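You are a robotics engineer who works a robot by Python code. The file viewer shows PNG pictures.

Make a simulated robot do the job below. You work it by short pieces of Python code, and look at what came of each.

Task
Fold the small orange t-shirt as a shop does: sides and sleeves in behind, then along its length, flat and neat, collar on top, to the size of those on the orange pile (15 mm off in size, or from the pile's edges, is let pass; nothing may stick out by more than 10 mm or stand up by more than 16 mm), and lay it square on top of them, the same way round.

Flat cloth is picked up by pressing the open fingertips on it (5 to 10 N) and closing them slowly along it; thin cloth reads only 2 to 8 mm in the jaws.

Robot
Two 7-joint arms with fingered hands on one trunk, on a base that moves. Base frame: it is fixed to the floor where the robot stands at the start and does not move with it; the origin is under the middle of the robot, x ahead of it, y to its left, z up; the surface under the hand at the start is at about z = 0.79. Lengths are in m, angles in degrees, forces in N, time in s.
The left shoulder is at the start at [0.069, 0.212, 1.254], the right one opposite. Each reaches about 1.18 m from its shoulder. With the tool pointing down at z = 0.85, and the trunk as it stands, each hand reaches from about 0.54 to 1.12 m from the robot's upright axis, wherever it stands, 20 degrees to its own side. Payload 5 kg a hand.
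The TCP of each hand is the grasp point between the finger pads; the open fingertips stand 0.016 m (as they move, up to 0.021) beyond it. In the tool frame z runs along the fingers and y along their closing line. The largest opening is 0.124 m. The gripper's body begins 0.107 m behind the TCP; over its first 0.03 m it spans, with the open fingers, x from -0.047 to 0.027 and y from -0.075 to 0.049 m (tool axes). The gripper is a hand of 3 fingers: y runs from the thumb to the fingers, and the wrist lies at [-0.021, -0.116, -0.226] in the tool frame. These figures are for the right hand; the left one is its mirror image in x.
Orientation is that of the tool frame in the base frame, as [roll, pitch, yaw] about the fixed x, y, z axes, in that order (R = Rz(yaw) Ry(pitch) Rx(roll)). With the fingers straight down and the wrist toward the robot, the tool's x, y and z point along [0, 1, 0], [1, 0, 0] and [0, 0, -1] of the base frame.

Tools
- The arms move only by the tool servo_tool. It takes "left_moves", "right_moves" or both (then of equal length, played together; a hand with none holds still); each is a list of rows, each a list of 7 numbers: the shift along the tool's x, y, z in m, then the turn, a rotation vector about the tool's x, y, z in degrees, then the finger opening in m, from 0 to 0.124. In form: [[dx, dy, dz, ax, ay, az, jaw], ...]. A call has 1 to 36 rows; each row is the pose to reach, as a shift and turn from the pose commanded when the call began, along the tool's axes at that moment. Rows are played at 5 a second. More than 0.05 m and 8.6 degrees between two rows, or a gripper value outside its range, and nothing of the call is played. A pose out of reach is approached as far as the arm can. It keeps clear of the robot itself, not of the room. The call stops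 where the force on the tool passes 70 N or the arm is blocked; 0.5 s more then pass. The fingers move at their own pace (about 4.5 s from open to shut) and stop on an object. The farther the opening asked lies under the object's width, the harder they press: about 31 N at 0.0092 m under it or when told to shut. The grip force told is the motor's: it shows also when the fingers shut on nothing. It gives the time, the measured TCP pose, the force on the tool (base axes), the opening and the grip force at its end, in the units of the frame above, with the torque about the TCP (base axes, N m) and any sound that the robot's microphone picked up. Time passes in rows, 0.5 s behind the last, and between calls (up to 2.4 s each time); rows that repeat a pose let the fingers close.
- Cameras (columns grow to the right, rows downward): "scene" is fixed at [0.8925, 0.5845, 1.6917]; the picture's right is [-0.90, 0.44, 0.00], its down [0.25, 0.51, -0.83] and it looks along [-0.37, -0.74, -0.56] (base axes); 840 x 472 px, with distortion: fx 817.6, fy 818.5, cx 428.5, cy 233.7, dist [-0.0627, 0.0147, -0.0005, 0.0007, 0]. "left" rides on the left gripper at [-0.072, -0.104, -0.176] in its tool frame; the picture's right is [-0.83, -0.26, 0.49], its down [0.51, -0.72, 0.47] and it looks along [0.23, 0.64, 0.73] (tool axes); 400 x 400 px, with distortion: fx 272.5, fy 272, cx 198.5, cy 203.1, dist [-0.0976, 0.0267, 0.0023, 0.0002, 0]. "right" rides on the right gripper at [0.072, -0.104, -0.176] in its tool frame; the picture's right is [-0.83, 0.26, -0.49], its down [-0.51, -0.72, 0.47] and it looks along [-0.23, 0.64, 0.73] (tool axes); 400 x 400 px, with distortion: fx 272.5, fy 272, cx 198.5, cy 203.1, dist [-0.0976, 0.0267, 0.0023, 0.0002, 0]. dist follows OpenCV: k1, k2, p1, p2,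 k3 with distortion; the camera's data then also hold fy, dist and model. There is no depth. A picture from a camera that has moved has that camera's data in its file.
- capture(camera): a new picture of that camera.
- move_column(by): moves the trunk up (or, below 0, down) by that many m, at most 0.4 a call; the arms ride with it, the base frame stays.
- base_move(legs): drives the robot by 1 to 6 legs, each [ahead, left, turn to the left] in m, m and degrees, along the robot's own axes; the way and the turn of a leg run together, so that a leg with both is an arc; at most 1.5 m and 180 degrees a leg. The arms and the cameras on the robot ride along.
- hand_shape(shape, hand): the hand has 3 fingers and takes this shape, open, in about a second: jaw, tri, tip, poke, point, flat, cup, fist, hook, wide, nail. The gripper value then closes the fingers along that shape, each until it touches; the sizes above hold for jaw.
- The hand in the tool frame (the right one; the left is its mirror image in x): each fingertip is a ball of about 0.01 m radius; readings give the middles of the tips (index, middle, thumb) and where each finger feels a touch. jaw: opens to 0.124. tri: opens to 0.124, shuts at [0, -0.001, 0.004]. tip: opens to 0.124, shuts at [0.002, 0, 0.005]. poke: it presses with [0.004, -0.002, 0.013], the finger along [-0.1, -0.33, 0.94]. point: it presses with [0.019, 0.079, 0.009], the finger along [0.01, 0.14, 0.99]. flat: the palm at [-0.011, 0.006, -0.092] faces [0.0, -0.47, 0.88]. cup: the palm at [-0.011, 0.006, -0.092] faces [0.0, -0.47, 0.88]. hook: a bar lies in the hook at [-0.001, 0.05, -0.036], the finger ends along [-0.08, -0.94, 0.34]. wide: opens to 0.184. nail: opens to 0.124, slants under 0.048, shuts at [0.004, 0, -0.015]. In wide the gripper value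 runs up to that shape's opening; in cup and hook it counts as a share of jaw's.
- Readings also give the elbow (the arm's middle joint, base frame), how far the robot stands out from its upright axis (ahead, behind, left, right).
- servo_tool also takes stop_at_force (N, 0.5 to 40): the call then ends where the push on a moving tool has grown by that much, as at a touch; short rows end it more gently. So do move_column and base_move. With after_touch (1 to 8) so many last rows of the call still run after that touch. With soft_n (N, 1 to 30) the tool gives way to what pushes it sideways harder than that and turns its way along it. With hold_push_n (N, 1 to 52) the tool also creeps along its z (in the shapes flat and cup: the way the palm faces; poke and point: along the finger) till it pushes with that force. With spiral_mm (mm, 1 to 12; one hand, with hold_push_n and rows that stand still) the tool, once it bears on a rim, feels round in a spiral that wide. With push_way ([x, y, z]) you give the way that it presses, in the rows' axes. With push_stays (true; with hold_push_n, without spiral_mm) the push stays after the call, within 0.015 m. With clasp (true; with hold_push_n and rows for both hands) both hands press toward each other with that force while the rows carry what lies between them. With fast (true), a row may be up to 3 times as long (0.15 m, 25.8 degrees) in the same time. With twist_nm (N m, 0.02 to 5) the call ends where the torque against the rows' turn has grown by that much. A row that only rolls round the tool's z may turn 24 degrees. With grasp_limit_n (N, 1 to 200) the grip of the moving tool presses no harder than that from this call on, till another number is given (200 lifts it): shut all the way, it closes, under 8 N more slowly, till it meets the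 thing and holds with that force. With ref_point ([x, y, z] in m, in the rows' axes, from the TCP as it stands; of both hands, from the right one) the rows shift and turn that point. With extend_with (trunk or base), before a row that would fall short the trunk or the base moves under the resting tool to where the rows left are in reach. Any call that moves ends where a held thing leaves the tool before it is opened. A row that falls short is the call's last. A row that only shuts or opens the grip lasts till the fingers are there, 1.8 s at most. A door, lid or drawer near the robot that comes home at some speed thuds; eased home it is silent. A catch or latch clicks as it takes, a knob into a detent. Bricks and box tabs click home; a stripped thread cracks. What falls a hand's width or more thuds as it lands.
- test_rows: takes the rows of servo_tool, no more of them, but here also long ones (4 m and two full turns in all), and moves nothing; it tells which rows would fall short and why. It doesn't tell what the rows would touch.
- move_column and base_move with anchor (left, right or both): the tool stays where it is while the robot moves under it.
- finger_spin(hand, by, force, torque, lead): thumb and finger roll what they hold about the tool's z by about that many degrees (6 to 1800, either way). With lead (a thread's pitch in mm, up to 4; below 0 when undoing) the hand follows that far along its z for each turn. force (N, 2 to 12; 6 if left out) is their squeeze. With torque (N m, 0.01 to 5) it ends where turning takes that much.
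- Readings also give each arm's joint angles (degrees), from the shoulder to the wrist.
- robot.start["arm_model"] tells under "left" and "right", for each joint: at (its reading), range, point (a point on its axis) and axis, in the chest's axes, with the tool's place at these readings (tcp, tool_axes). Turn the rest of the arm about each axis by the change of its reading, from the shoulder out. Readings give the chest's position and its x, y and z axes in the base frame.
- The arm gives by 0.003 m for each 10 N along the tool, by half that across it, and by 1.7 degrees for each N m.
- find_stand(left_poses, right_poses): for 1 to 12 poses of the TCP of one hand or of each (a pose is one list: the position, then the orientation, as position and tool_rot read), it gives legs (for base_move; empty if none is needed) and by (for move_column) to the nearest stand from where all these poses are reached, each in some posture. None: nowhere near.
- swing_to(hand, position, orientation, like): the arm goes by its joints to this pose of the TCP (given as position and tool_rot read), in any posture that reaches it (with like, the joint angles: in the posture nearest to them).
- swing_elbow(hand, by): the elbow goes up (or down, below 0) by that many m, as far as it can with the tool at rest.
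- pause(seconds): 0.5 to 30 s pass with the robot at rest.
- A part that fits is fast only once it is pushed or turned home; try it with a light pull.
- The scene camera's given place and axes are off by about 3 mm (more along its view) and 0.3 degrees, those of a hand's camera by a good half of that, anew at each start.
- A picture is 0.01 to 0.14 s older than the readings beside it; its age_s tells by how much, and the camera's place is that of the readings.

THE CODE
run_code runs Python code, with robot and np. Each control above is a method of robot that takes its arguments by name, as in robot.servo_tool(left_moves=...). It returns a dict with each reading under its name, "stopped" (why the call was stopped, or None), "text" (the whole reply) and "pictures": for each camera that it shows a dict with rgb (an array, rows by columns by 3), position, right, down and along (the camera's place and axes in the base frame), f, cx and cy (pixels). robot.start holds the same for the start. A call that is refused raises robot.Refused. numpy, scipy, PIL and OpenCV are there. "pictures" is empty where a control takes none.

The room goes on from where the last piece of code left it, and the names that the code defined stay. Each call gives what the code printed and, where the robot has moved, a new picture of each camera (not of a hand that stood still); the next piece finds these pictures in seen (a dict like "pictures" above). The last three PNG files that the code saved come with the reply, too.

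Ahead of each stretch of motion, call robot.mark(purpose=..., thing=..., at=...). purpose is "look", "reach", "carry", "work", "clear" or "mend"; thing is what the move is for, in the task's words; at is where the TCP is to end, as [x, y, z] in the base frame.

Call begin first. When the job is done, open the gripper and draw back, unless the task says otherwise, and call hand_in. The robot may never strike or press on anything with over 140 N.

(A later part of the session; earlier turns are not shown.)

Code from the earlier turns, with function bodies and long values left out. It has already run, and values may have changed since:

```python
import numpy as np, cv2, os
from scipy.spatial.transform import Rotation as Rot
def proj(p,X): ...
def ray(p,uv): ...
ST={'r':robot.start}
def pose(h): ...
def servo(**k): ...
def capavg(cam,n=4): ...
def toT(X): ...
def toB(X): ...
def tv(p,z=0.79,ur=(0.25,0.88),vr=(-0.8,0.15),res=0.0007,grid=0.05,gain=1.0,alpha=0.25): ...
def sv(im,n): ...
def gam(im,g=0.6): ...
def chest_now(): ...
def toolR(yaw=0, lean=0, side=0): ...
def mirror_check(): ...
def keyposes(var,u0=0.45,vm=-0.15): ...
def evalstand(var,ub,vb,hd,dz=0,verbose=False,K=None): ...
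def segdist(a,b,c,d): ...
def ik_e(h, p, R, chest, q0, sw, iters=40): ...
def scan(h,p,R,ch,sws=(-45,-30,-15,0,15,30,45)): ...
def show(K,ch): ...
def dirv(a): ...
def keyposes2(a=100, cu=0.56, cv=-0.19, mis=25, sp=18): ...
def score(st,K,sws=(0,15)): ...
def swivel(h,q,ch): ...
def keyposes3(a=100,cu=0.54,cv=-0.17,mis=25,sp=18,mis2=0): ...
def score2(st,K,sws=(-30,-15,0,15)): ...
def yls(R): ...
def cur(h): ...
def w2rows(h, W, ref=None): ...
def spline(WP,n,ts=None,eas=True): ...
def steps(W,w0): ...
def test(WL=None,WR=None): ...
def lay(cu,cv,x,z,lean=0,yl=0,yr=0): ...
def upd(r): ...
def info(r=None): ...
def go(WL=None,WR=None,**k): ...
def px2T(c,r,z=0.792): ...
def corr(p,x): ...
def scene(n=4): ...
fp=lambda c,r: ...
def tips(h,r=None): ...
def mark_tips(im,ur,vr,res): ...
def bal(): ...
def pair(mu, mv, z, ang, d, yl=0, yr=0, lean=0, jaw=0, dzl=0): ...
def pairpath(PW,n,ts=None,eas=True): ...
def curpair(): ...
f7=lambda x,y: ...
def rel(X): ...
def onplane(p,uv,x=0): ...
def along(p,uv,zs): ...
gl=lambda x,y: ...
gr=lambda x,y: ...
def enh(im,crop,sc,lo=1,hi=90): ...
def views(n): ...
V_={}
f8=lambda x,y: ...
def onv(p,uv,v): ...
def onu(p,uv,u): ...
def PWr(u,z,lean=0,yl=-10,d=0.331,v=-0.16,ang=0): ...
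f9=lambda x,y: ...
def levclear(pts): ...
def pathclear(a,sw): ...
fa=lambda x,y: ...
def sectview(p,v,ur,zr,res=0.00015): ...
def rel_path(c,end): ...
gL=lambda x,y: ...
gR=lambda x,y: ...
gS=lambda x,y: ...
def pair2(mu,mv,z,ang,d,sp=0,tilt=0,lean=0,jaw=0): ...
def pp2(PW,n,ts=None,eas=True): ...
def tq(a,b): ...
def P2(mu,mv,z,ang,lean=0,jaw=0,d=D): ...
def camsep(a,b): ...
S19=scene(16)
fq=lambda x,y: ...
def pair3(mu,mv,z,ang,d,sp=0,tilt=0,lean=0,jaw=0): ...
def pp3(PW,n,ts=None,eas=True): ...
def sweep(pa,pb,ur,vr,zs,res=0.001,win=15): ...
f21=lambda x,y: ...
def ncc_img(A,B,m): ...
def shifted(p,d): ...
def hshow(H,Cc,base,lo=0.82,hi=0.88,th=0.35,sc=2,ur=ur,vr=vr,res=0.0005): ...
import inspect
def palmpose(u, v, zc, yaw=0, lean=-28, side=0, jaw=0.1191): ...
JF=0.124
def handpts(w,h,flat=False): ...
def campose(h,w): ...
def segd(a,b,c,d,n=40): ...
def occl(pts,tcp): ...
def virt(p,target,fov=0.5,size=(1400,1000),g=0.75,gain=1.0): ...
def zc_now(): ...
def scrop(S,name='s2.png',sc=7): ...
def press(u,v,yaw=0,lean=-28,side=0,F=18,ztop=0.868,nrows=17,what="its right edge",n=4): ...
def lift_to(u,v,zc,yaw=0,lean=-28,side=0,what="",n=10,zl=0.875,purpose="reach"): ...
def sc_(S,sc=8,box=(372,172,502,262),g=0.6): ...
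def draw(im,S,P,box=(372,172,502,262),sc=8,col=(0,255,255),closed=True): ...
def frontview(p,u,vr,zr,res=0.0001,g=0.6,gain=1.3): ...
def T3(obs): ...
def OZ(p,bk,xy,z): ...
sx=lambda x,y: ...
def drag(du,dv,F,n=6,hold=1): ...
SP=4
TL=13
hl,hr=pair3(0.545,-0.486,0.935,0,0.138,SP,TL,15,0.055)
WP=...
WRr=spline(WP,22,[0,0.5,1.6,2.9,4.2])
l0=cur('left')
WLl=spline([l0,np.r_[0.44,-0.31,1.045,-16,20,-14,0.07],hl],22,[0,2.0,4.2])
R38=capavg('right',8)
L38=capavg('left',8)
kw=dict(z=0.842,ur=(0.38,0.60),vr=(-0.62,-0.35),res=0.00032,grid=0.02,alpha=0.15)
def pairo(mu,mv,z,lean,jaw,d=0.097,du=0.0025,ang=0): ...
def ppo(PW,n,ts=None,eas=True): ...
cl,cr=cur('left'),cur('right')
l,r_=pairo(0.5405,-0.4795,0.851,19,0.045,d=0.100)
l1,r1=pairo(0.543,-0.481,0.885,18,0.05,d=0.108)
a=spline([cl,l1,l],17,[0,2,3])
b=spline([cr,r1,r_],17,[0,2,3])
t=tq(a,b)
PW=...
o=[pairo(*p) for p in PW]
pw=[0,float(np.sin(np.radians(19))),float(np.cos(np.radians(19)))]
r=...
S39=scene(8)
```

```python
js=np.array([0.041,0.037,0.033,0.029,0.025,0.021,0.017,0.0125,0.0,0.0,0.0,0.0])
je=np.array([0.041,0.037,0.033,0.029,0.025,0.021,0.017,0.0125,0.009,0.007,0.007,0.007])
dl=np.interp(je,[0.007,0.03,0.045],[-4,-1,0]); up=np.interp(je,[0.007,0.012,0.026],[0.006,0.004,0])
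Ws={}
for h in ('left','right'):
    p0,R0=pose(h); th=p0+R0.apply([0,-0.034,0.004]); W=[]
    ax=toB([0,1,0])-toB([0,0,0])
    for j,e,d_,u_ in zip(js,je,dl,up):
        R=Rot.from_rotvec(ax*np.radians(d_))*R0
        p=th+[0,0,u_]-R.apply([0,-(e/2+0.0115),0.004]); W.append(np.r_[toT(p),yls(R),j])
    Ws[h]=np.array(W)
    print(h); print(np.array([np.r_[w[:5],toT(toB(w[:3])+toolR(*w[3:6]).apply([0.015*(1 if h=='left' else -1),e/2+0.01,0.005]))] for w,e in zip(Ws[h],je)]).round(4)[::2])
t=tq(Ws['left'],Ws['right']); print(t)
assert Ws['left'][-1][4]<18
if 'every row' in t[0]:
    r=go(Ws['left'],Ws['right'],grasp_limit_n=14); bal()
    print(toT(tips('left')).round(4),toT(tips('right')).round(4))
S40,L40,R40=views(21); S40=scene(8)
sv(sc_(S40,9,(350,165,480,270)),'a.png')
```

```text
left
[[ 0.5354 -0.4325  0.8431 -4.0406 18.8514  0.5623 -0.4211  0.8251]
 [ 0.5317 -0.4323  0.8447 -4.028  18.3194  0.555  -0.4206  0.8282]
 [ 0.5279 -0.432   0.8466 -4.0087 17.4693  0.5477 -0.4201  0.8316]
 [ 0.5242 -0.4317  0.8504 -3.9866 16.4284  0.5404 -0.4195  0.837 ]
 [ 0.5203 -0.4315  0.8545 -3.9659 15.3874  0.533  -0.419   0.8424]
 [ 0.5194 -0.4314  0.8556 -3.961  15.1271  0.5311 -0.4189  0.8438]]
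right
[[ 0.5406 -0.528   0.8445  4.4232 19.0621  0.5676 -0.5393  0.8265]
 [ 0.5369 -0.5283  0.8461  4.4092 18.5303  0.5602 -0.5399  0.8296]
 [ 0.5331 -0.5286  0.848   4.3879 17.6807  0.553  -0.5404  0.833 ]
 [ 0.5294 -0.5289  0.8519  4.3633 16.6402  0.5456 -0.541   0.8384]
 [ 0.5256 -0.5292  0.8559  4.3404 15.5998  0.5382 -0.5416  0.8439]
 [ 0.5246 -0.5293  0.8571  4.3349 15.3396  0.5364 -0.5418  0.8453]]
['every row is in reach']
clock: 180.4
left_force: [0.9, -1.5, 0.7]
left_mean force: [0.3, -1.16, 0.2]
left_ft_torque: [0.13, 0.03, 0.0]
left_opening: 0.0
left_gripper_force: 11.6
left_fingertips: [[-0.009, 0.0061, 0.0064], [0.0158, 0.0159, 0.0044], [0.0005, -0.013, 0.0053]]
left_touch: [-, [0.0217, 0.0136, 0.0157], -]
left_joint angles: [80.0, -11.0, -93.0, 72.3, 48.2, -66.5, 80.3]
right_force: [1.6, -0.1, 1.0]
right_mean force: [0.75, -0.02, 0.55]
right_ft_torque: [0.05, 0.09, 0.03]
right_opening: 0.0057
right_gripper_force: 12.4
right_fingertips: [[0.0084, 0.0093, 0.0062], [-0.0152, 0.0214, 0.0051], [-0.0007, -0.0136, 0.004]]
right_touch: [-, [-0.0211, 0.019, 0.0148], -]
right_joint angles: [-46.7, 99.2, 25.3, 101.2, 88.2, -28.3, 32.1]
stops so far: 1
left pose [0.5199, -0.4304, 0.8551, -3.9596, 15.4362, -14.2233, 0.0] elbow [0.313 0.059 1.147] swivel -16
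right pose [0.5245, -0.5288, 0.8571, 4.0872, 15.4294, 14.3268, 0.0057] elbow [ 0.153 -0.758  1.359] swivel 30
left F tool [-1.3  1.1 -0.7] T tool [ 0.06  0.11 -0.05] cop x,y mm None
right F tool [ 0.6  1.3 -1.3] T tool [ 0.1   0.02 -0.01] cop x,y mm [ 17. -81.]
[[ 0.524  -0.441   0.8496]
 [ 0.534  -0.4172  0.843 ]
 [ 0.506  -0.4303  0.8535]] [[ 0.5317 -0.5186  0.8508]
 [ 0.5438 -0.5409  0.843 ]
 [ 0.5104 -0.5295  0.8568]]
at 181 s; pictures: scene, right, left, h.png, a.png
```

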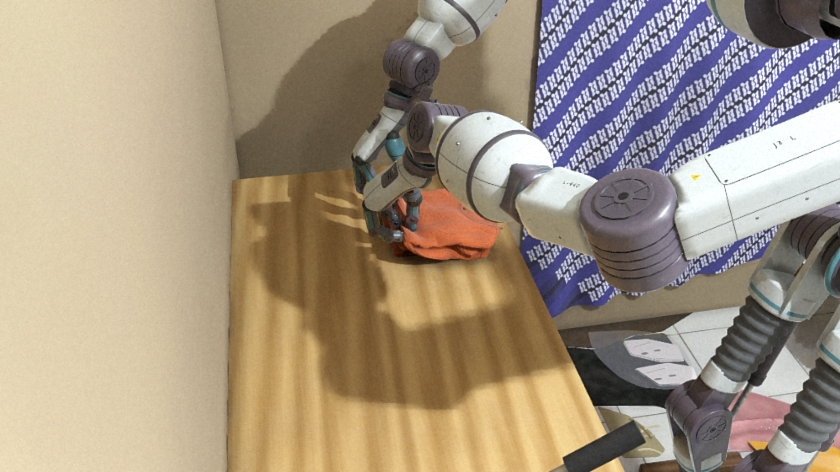

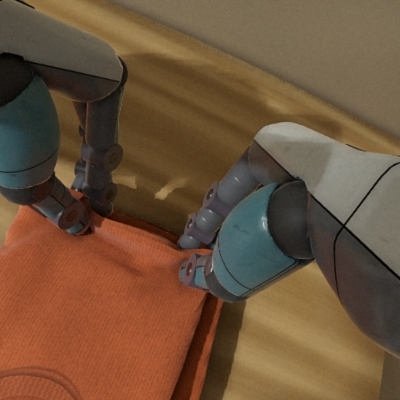

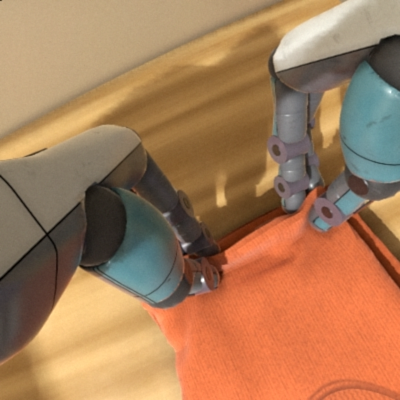

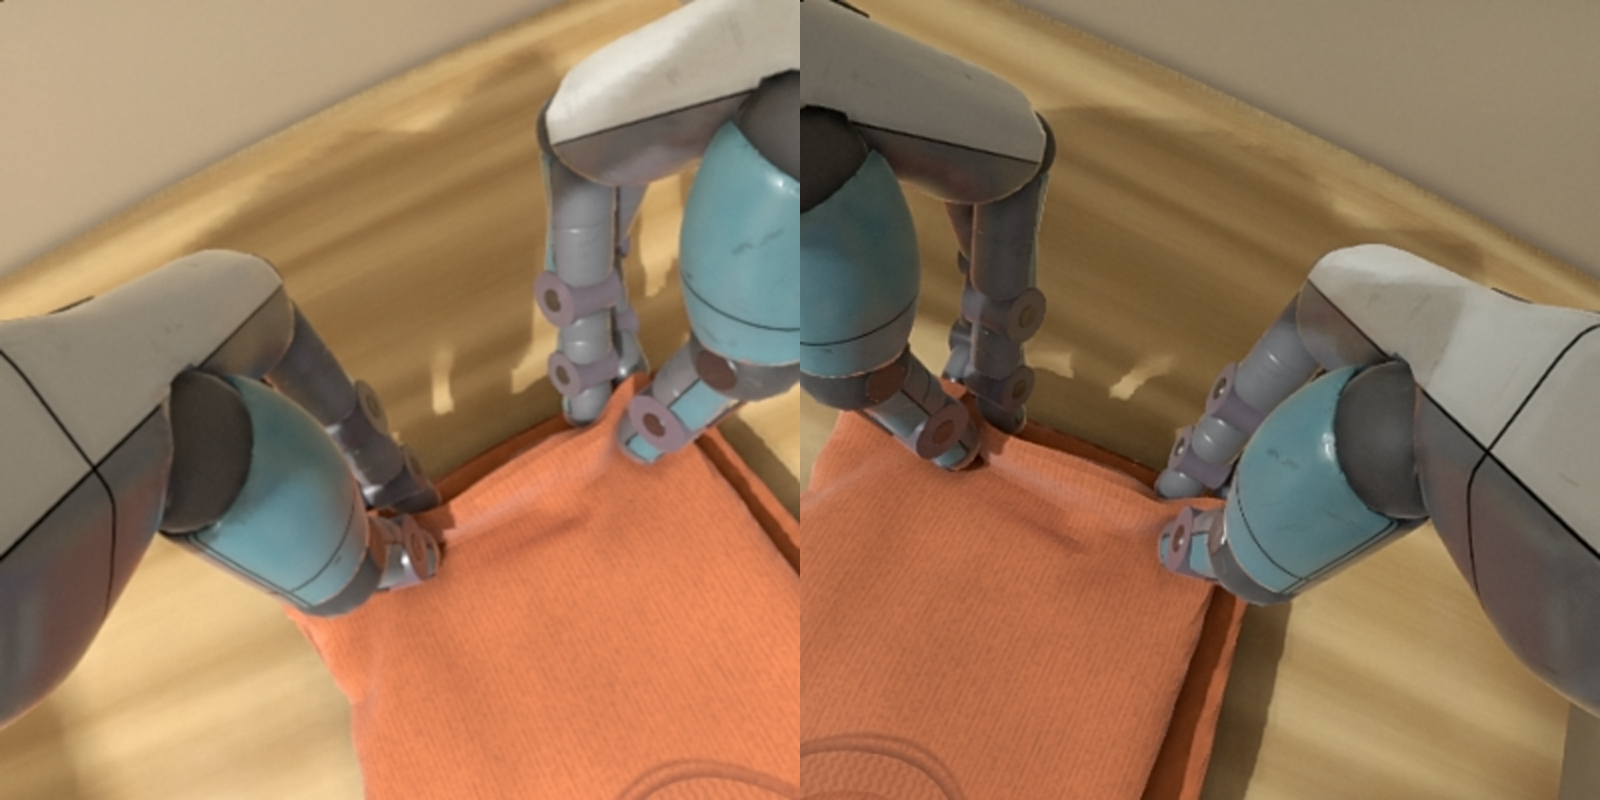

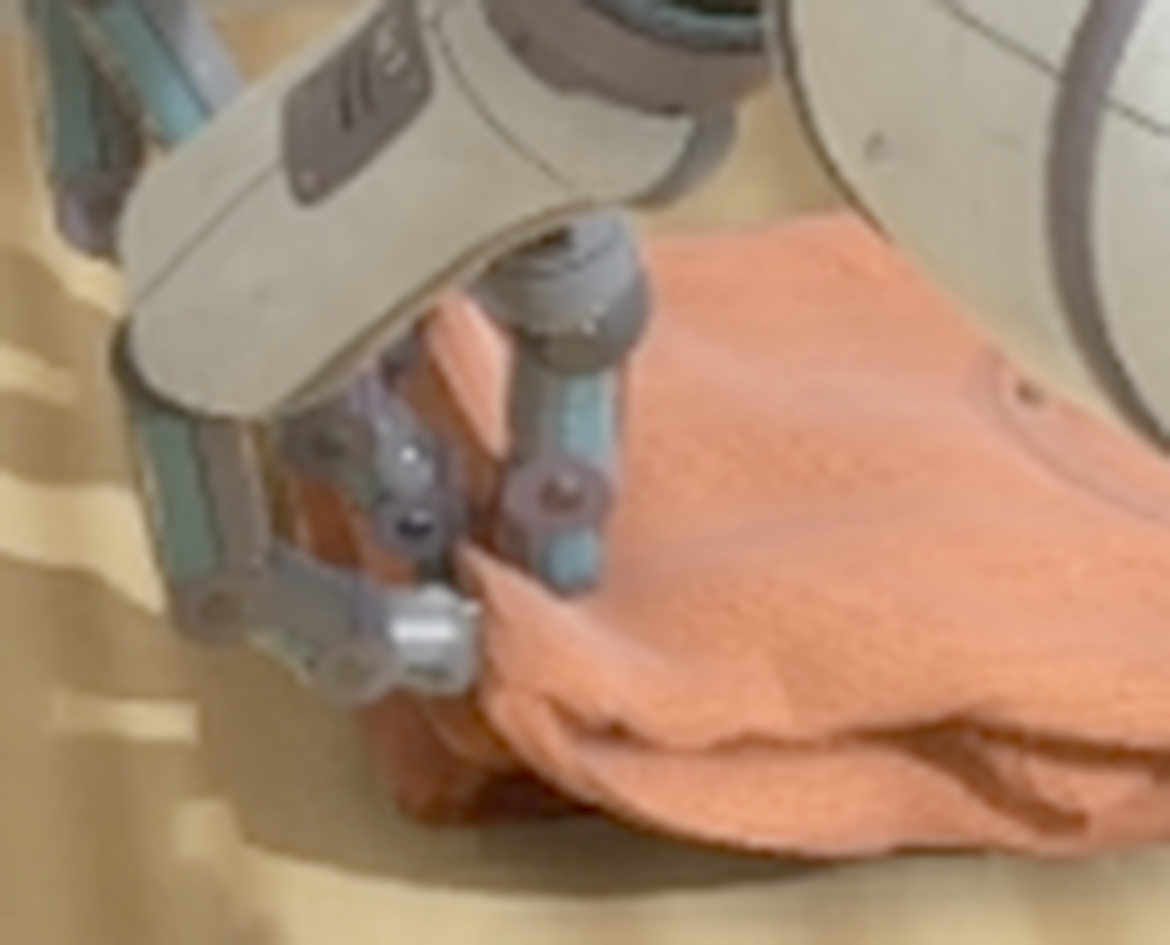

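```python
R40=capavg('right',10); L40=capavg('left',10)
imA,_,_=virt(R40,[0.52,-0.432,0.855],0.22,size=(900,800),g=0.55,gain=1.3)
imB,_,_=virt(L40,[0.525,-0.53,0.855],0.22,size=(900,800),g=0.8,gain=1.0)
sv(np.hstack([imA,imB]),'a.png')
imA,_,_=virt(L40,[0.52,-0.432,0.855],0.22,size=(900,800),g=0.6,gain=1.1)
imB,_,_=virt(R40,[0.525,-0.53,0.855],0.22,size=(900,800),g=0.6,gain=1.3)
sv(np.hstack([imA,imB]),'b.png')
for k in V_:
    s=V_[k]['st']; print(k,s['clock'],s['left_opening'],s['right_opening'])
```

```text
8 123.2 0.0848 0.0
9 128.7 0.0848 0.0
10 131.4 0.0848 0.1191
11 139.2 0.0848 0.0
12 147.6 0.0848 0.0
13 150.1 0.0848 0.0
14 155.4 0.0848 0.0
15 157.3 0.0848 0.0
16 159.6 0.0848 0.0
17 163.2 0.0848 0.0
18 165.5 0.0848 0.0
19 171.2 0.0554 0.1201
20 177.3 0.0447 0.0447
21 180.4 0.0 0.0057
22 112.0 0.0367 0.0403
6 112.0 0.0367 0.0403
7 112.9 0.0367 0.1191
at 181 s; pictures: a.png, b.png
```

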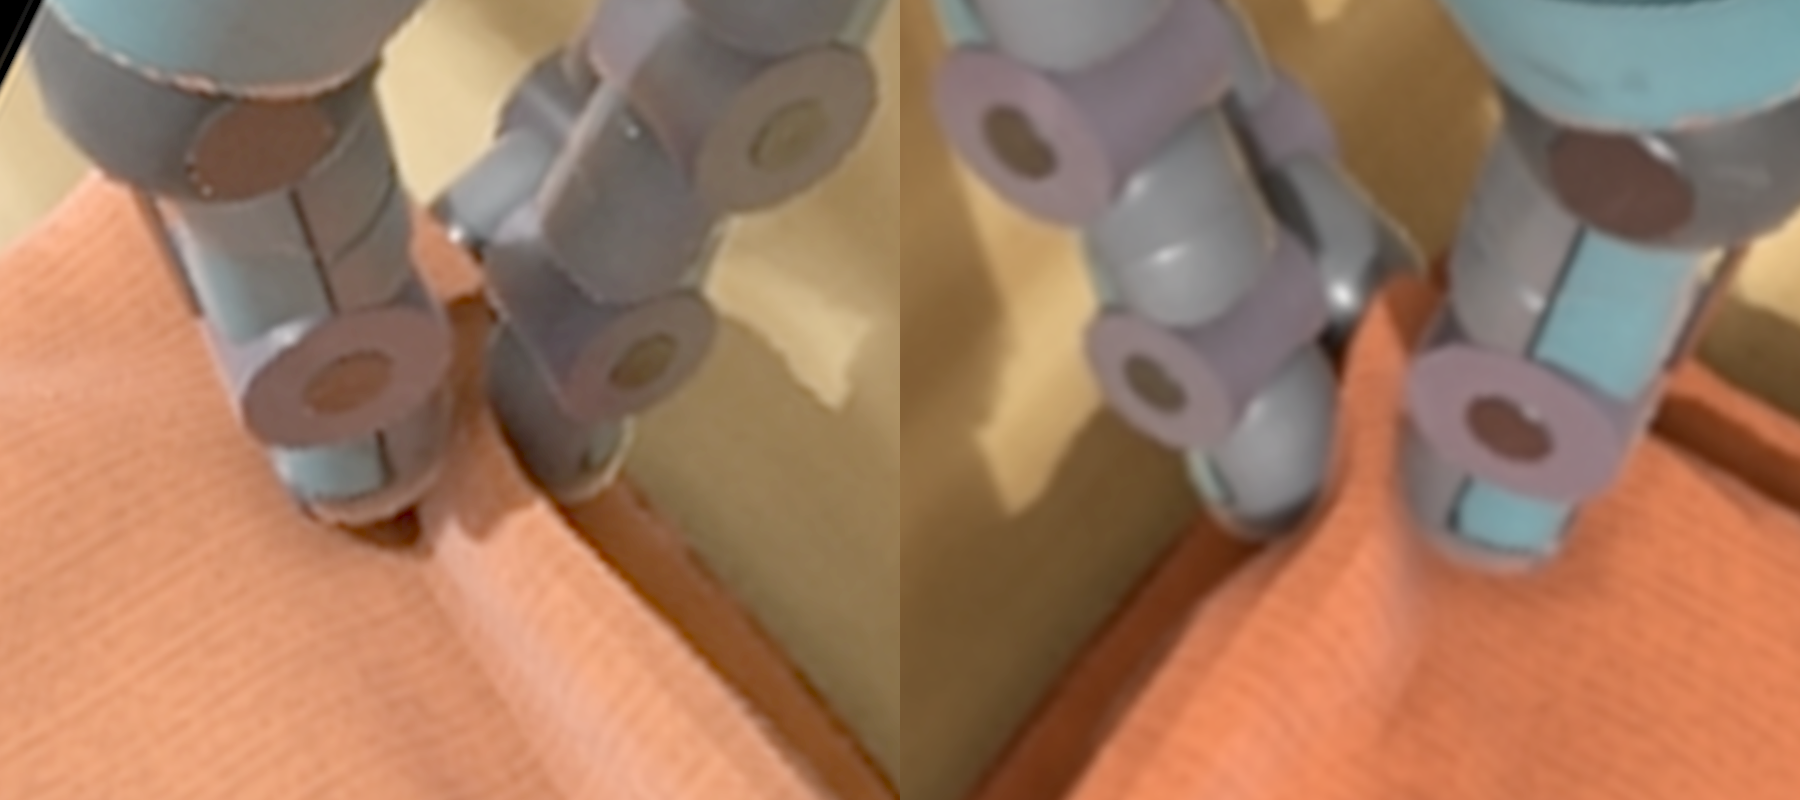

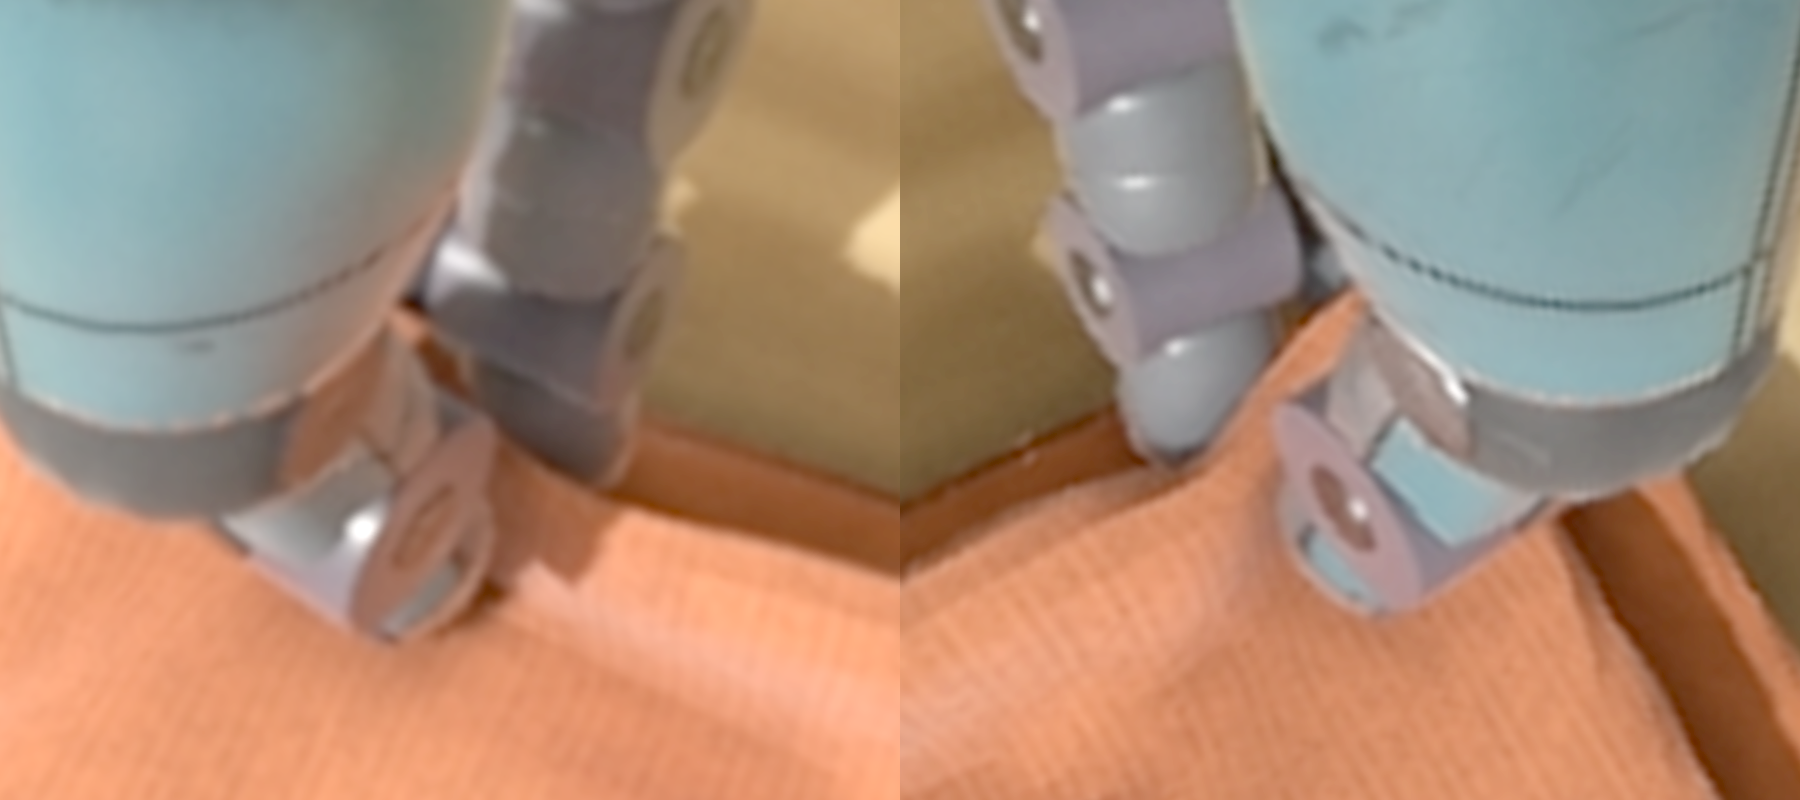

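```python
def rel_path(PW,n,ts=None,eas=True):
    # PW rows: [du,dv,dz,lean,jaw,dang] offsets from the grip poses G0
    outs={'left':[],'right':[]}
    ax=toB([0,1,0])-toB([0,0,0]); mid=(G0['left'][0]+G0['right'][0])/2
    for du,dv,dz,ln,j,da in spline(PW,n,ts,eas):
        Rz=Rot.from_euler('z',da,degrees=True)
        for h in outs:
            p0,R0=G0[h]; R=Rz*Rot.from_rotvec(ax*np.radians(ln-15.4))*R0
            outs[h].append(np.r_[toT(mid+Rz.apply(p0-mid))+[du,dv,dz],yls(R),j])
    return np.array(outs['left']),np.array(outs['right'])
G0={h:pose(h) for h in ('left','right')}; M0=toT((G0['left'][0]+G0['right'][0])/2); print(M0)
def Q(u,dv,z,ln,j=0,da=0): return [u-M0[0],dv,z-M0[2],ln,j,da]
a,b=rel_path([Q(M0[0],0,M0[2],15.4),Q(0.518,0,0.874,22),Q(0.502,0,0.903,26),Q(0.483,0,0.927,26)],12,[0,0.022,0.052,0.082])
t=tq(a,b); print(t,camsep(a,b),steps(a,cur('left')))
if 'every row' in t[0]:
    robot.mark(purpose="mend", thing="orange t-shirt: lift it by its fold, to lay it square again", at=toB(b[-1][:3]).tolist())
    go(a,b)
S41,L41,R41=views(41); S41=scene(8)
sv(sc_(S41,8,(350,135,520,270)),'a.png')
```

```text
[ 0.5222201  -0.47963312  0.8561    ]
['every row is in reach'] 0.05048458123135088 (np.float64(0.0099), np.float64(2.0))
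clock: 183.8
left_force: [0.6, -1.3, -0.5]
left_ft_torque: [0.13, 0.14, -0.05]
left_opening: 0.0
left_gripper_force: 14.3
left_fingertips: [[-0.0079, 0.0048, 0.0053], [0.015, 0.0114, 0.0033], [0.0002, -0.0132, 0.0039]]
left_joint angles: [83.0, -10.6, -87.3, 76.3, 60.2, -76.1, 78.4]
right_force: [0.4, 0.5, -0.3]
right_ft_torque: [0.01, 0.03, -0.01]
right_opening: 0.0008
right_gripper_force: 14.8
right_fingertips: [[0.01, 0.0099, 0.0053], [-0.0157, 0.0165, 0.0027], [-0.0012, -0.0113, 0.0043]]
right_joint angles: [-35.0, 91.9, 27.1, 105.2, 92.1, -51.6, 29.3]
stops so far: 1
left pose [0.48, -0.4311, 0.9258, -4.5715, 25.833, -14.8086, 0.0] elbow [0.324 0.064 1.172] swivel -18
right pose [0.4852, -0.5286, 0.927, 4.0815, 25.5202, 14.992, 0.0008] elbow [ 0.106 -0.776  1.339] swivel 16
at 184 s; pictures: scene, right, left, h.png, a.png
```

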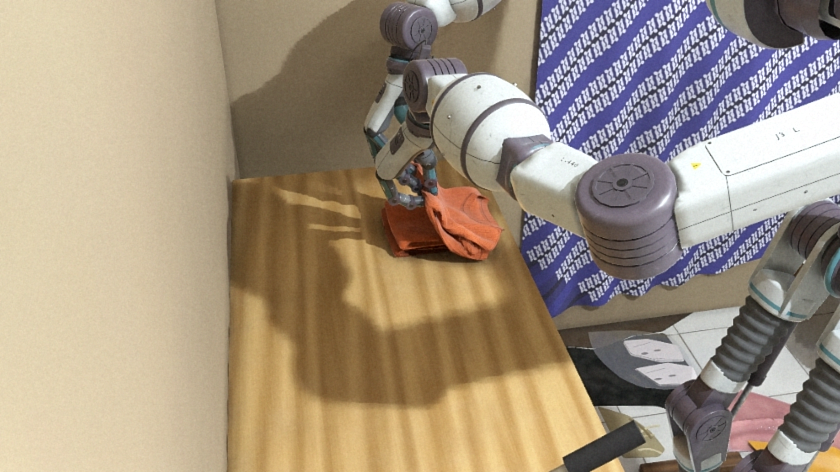

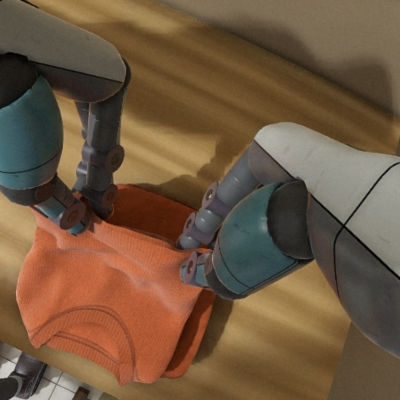

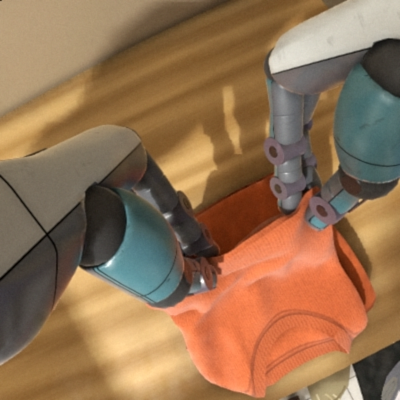

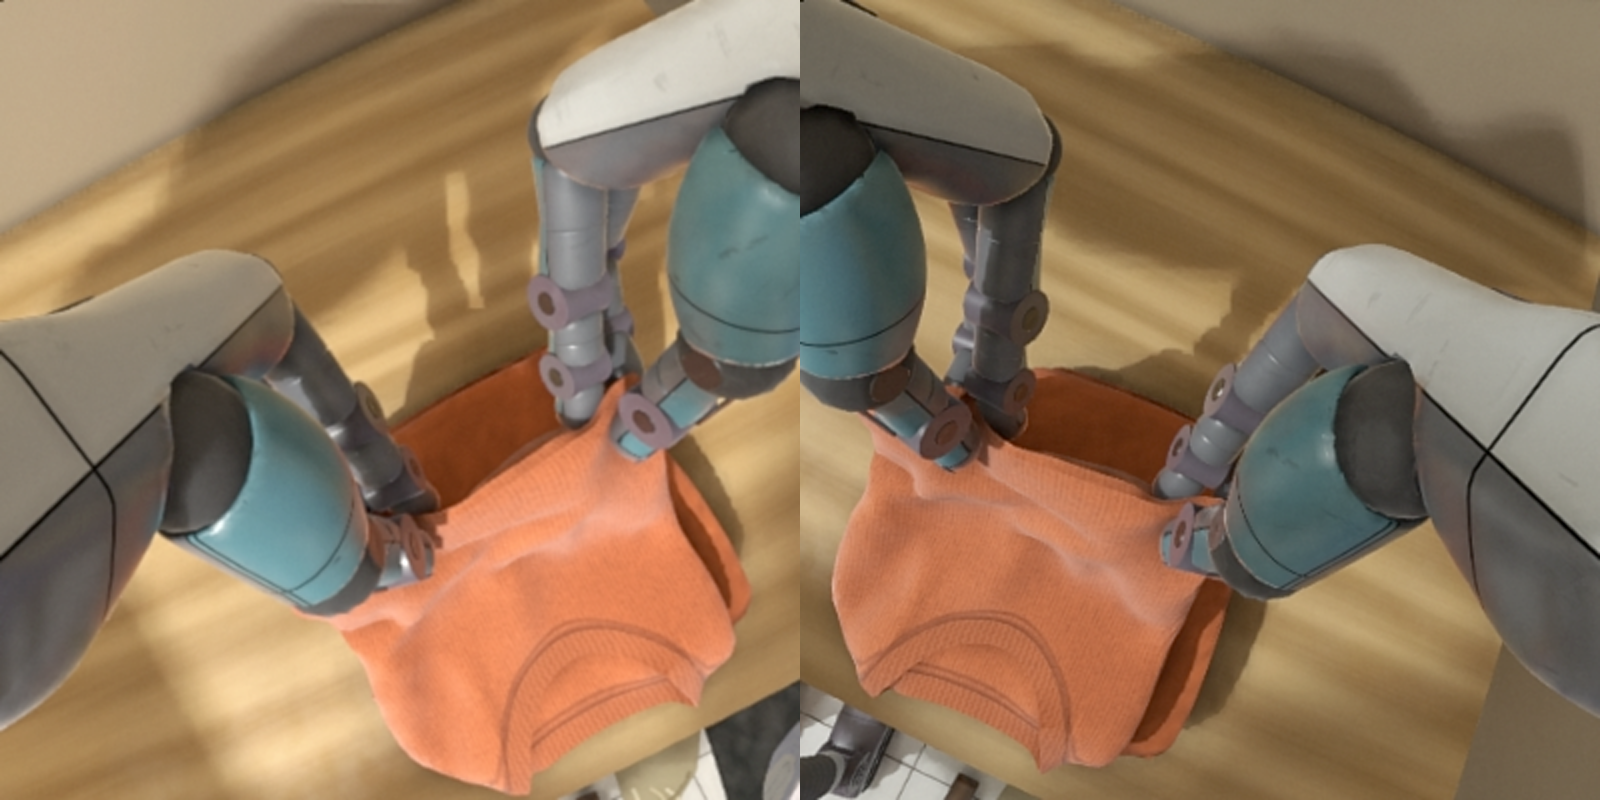

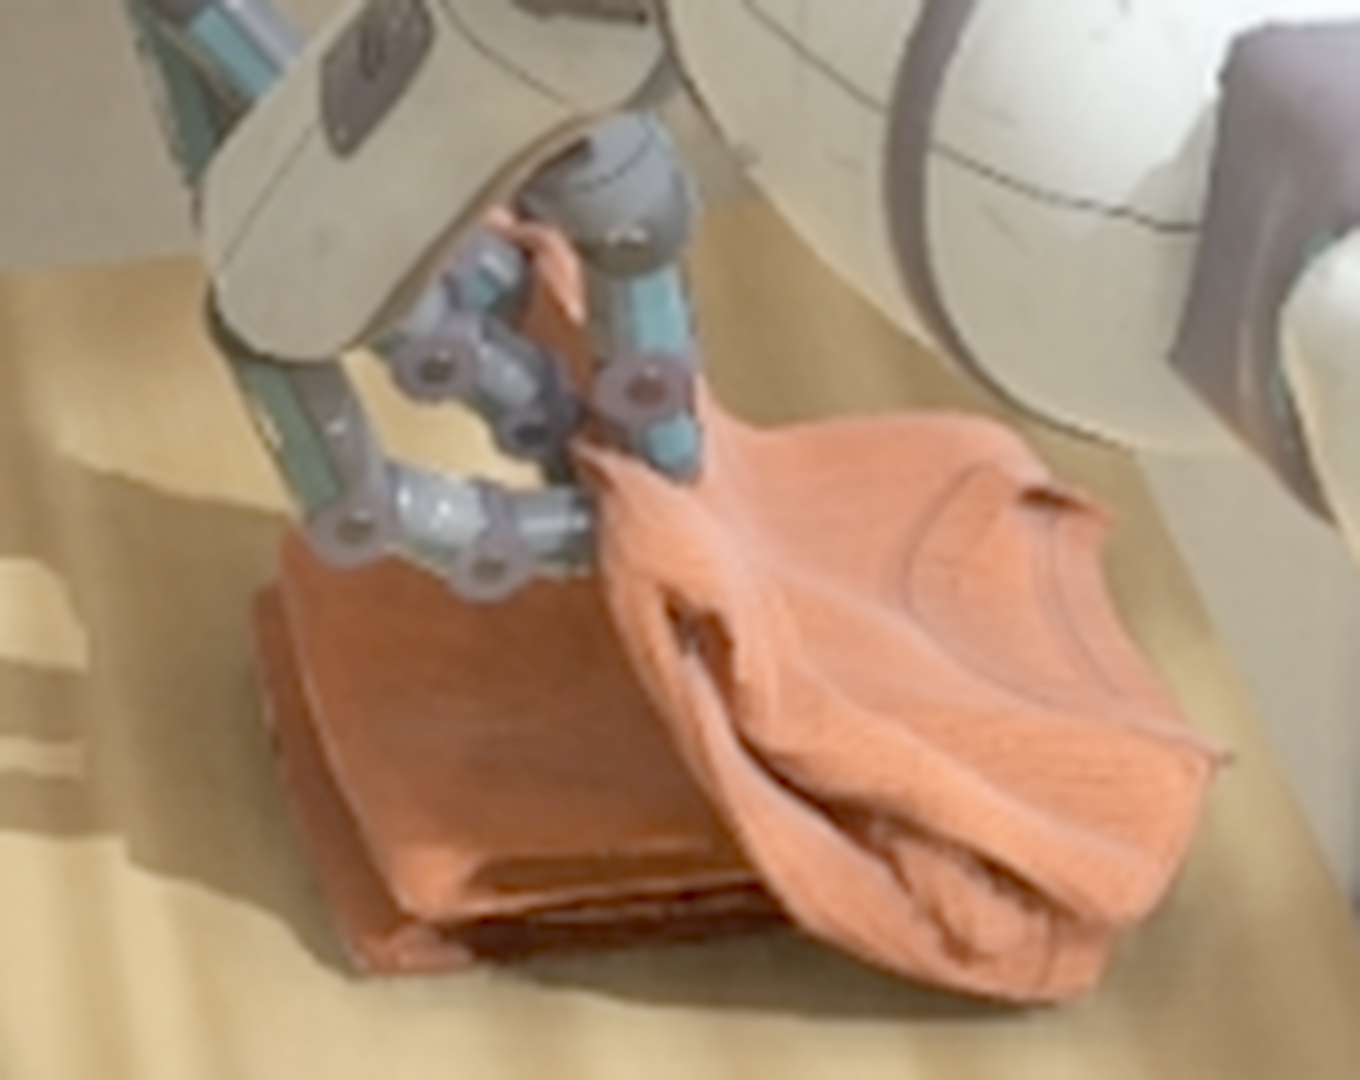

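```python
a,b=rel_path([Q(0.483,0,0.927,26),Q(0.445,0,0.972,22),Q(0.405,-0.004,1.012,14),Q(0.375,-0.018,1.037,7),Q(0.357,-0.029,1.038,3)],22,[0,0.06,0.12,0.165,0.195])
t=tq(a,b); print(t,camsep(a,b),steps(a,cur('left')),pathclear(a,-18))
if 'every row' in t[0]:
    robot.mark(purpose="mend", thing="orange t-shirt: carry it over the pile's middle", at=toB(b[-1][:3]).tolist())
    go(a,b)
S42,L42,R42=views(42); S42=scene(8)
sv(np.hstack([gam(cv2.resize(S['rgb'][80:280,370:530],None,fx=5,fy=5,interpolation=cv2.INTER_LANCZOS4),0.7) for S in (S19,S42)]),'a.png')
```

```text
['every row is in reach'] 0.050483301163846056 (np.float64(0.0107), np.float64(1.7)) ([153, 150, 151, 162, 173], 11)
clock: 188.8
left_force: [-0.2, -0.9, -0.1]
left_ft_torque: [0.08, 0.0, 0.04]
left_opening: 0.0
left_gripper_force: 13.7
left_fingertips: [[-0.0079, 0.0048, 0.0053], [0.015, 0.0114, 0.0033], [0.0002, -0.0132, 0.0039]]
left_joint angles: [90.8, -12.3, -92.1, 105.4, 41.0, -90.0, 105.5]
right_force: [0.7, 0.3, -0.3]
right_ft_torque: [0.04, 0.1, 0.02]
right_opening: 0.0005
right_gripper_force: 14.1
right_fingertips: [[0.0107, 0.0092, 0.0074], [-0.0157, 0.0165, 0.0027], [-0.0005, -0.0102, 0.0041]]
right_joint angles: [-34.9, 50.7, 57.7, 131.2, 74.4, -70.6, 19.0]
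stops so far: 1
left pose [0.3545, -0.4598, 1.0366, -3.6478, 3.1115, -13.5203, 0.0] elbow [0.341 0.054 1.229] swivel -11
right pose [0.3597, -0.5593, 1.0401, 4.0231, 3.5048, 13.2252, 0.0005] elbow [-0.154 -0.74   1.149] swivel -22
at 194 s; pictures: scene, right, left, h.png, a.png
```

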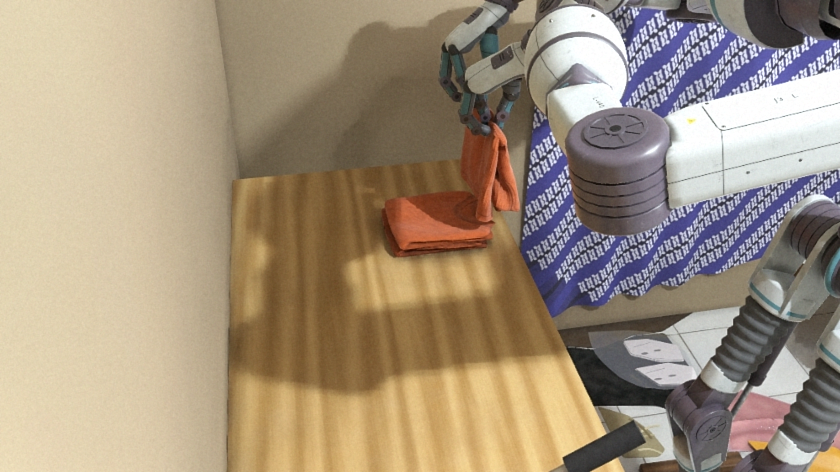

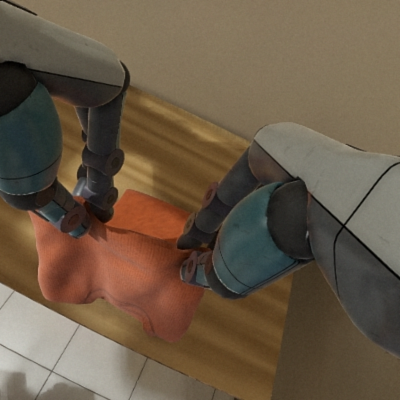

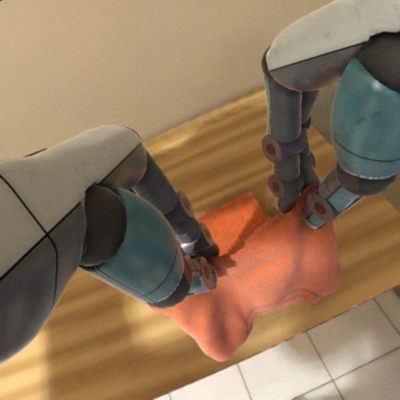

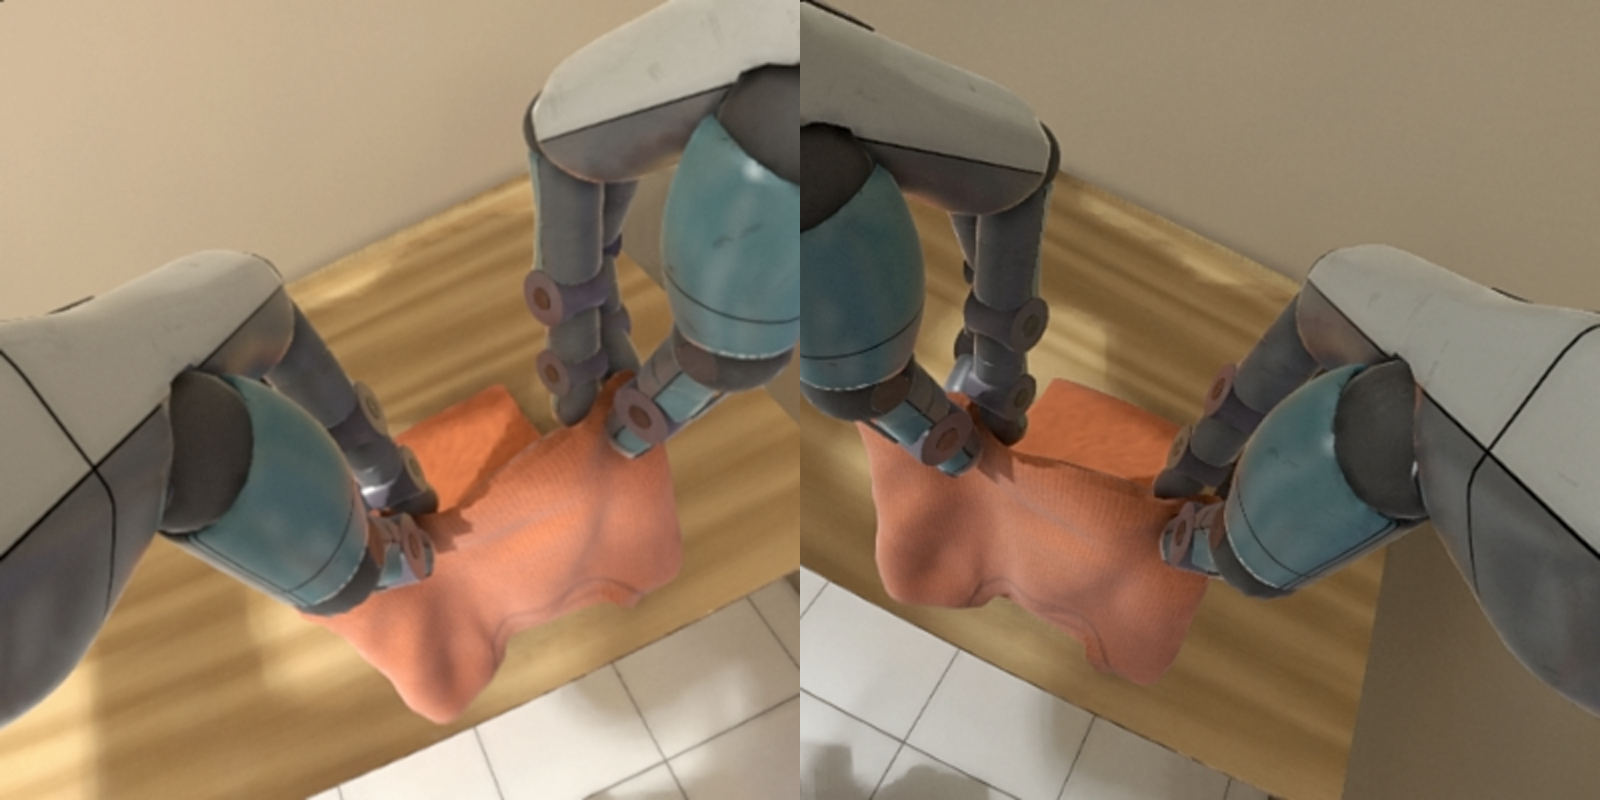

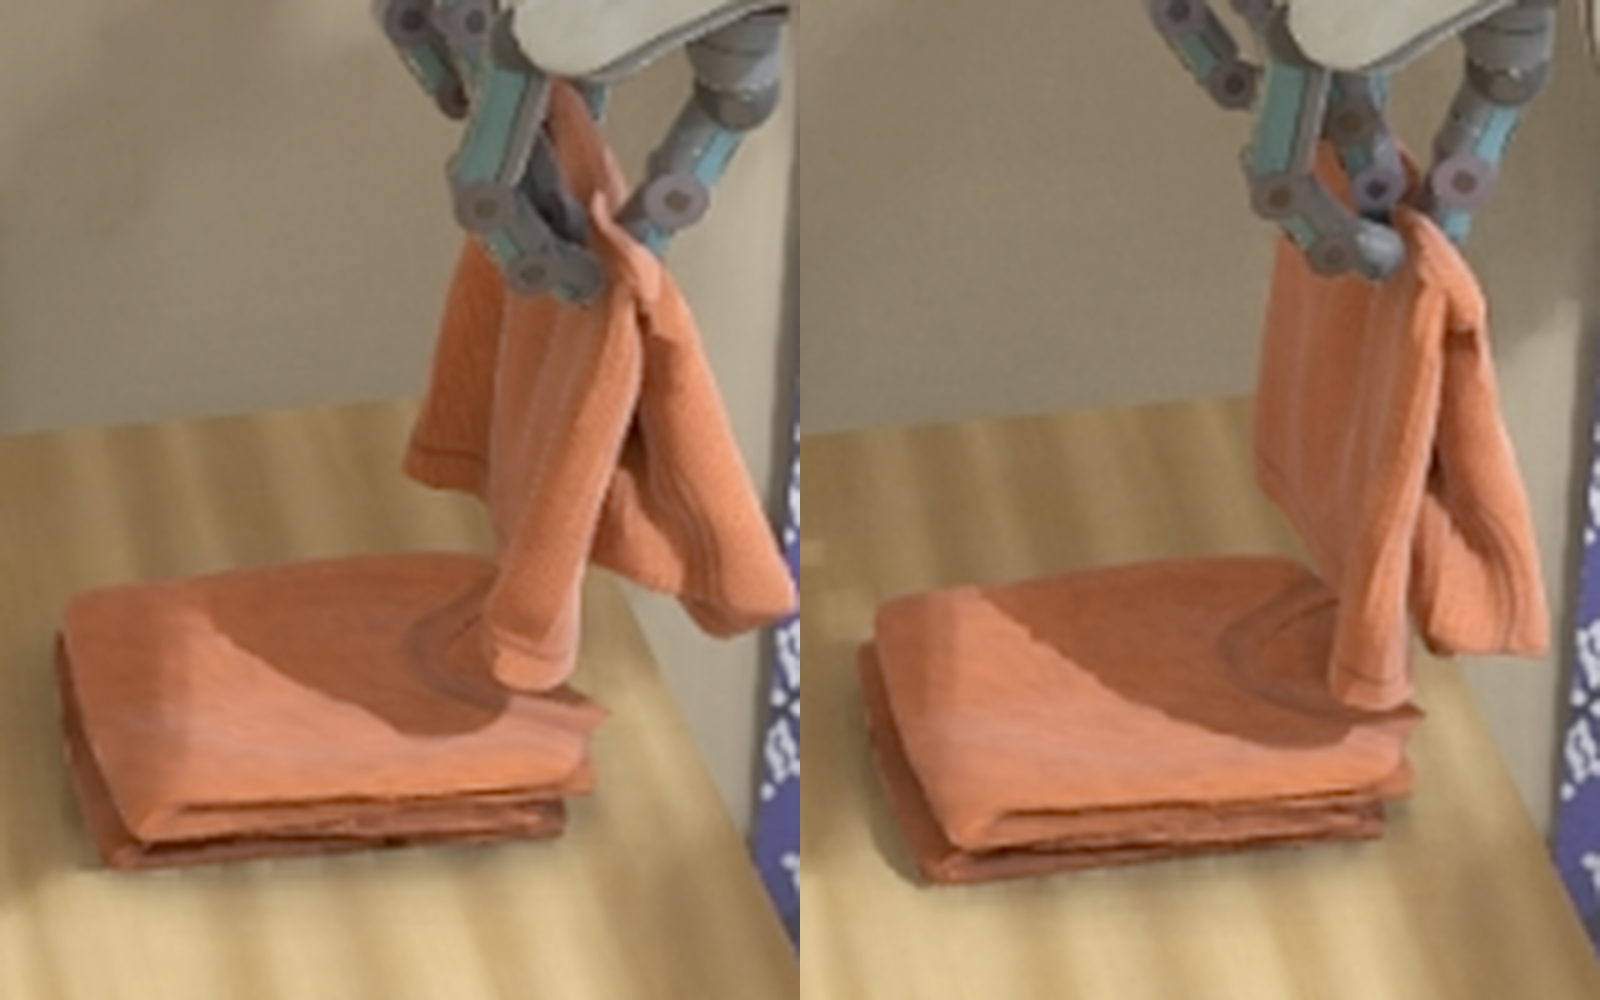

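```python
from scipy.optimize import minimize
S42=scene(16)
def samp(p,P):
    uv=proj(p,toB(P)).astype(np.float32); g=cv2.GaussianBlur(p['rgb'].astype(np.float32),(0,0),0.6)
    return cv2.remap(g,uv[:,0][None],uv[:,1][None],cv2.INTER_LINEAR)[0]
feat=lambda c:(c[:,0]-c[:,1]*1.25)/(c.sum(1)+1)
uu,vv=np.meshgrid(np.arange(0.335,0.57,0.002),np.arange(-0.62,-0.40,0.002)); 
P=np.stack([uu.ravel(),vv.ravel(),np.full(uu.size,0.823)],1); P=P[((P[:,0]>0.42)&(P[:,1]<-0.50))|((P[:,0]<0.38)&(P[:,1]>-0.44))]
ref=feat(samp(S19,P))
def cost(x):
    c,s=np.cos(x[2]/180*np.pi),np.sin(x[2]/180*np.pi); Qq=P.copy(); d=P[:,:2]-[0.45,-0.499]
    Qq[:,0]=0.45+c*d[:,0]-s*d[:,1]+x[0]/1000; Qq[:,1]=-0.499+s*d[:,0]+c*d[:,1]+x[1]/1000
    return -np.corrcoef(ref,feat(samp(S42,Qq)))[0,1]
o=minimize(cost,[-4,3,0],method='Nelder-Mead',options=dict(initial_simplex=[[-4,3,0],[-1,3,0],[-4,6,0],[-4,3,2]])); print(o.x.round(1),o.fun)
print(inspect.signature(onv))
def OV(p,uv,v):
    o=toT(np.array(p['position'])); d=toT(np.array(p['position'])+ray(p,np.array(uv,float))[0])-o; return (o+d*(v-o[1])/d[1]).round(4)
px=lambda x,y,off=800:((x-off+0.5)/5+370-0.5,(y+0.5)/5+80-0.5)
for v in (-0.40,-0.41,-0.42): print('hem L',OV(S42,px(1370,706),v),'shoulder L',OV(S42,px(1548,652),v),' | first time hem L',OV(S19,px(535,688,0),v))
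print('hem R',OV(S42,px(1262,490),-0.58),'first',OV(S19,px(405,472,0),-0.58))
L42=capavg('left',8); R42=capavg('right',8)
kw=dict(ur=(0.25,0.58),vr=(-0.64,-0.36),res=0.0004,grid=0.02,alpha=0.15)
sv(np.hstack([tv(L42,z=0.825,gain=1.1,**kw),tv(R42,z=0.825,gain=1.4,**kw)]),'a.png')
kw=dict(ur=(0.25,0.45),vr=(-0.64,-0.36),res=0.0004,grid=0.02,alpha=0.15)
sv(np.vstack([np.hstack([tv(p,z=z,gain=g,**kw) for p,g in ((L42,1.1),(R42,1.4))]) for z in (0.875,1.02)]),'b.png')
```

```text
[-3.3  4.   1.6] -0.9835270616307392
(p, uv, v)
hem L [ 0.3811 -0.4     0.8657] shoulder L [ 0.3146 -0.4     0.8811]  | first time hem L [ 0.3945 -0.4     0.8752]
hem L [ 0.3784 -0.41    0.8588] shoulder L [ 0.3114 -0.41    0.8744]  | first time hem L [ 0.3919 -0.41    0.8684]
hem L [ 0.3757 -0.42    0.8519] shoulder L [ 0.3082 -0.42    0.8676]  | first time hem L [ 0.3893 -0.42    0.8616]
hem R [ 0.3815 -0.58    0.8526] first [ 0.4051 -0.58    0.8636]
at 203 s; pictures: a.png, b.png
```

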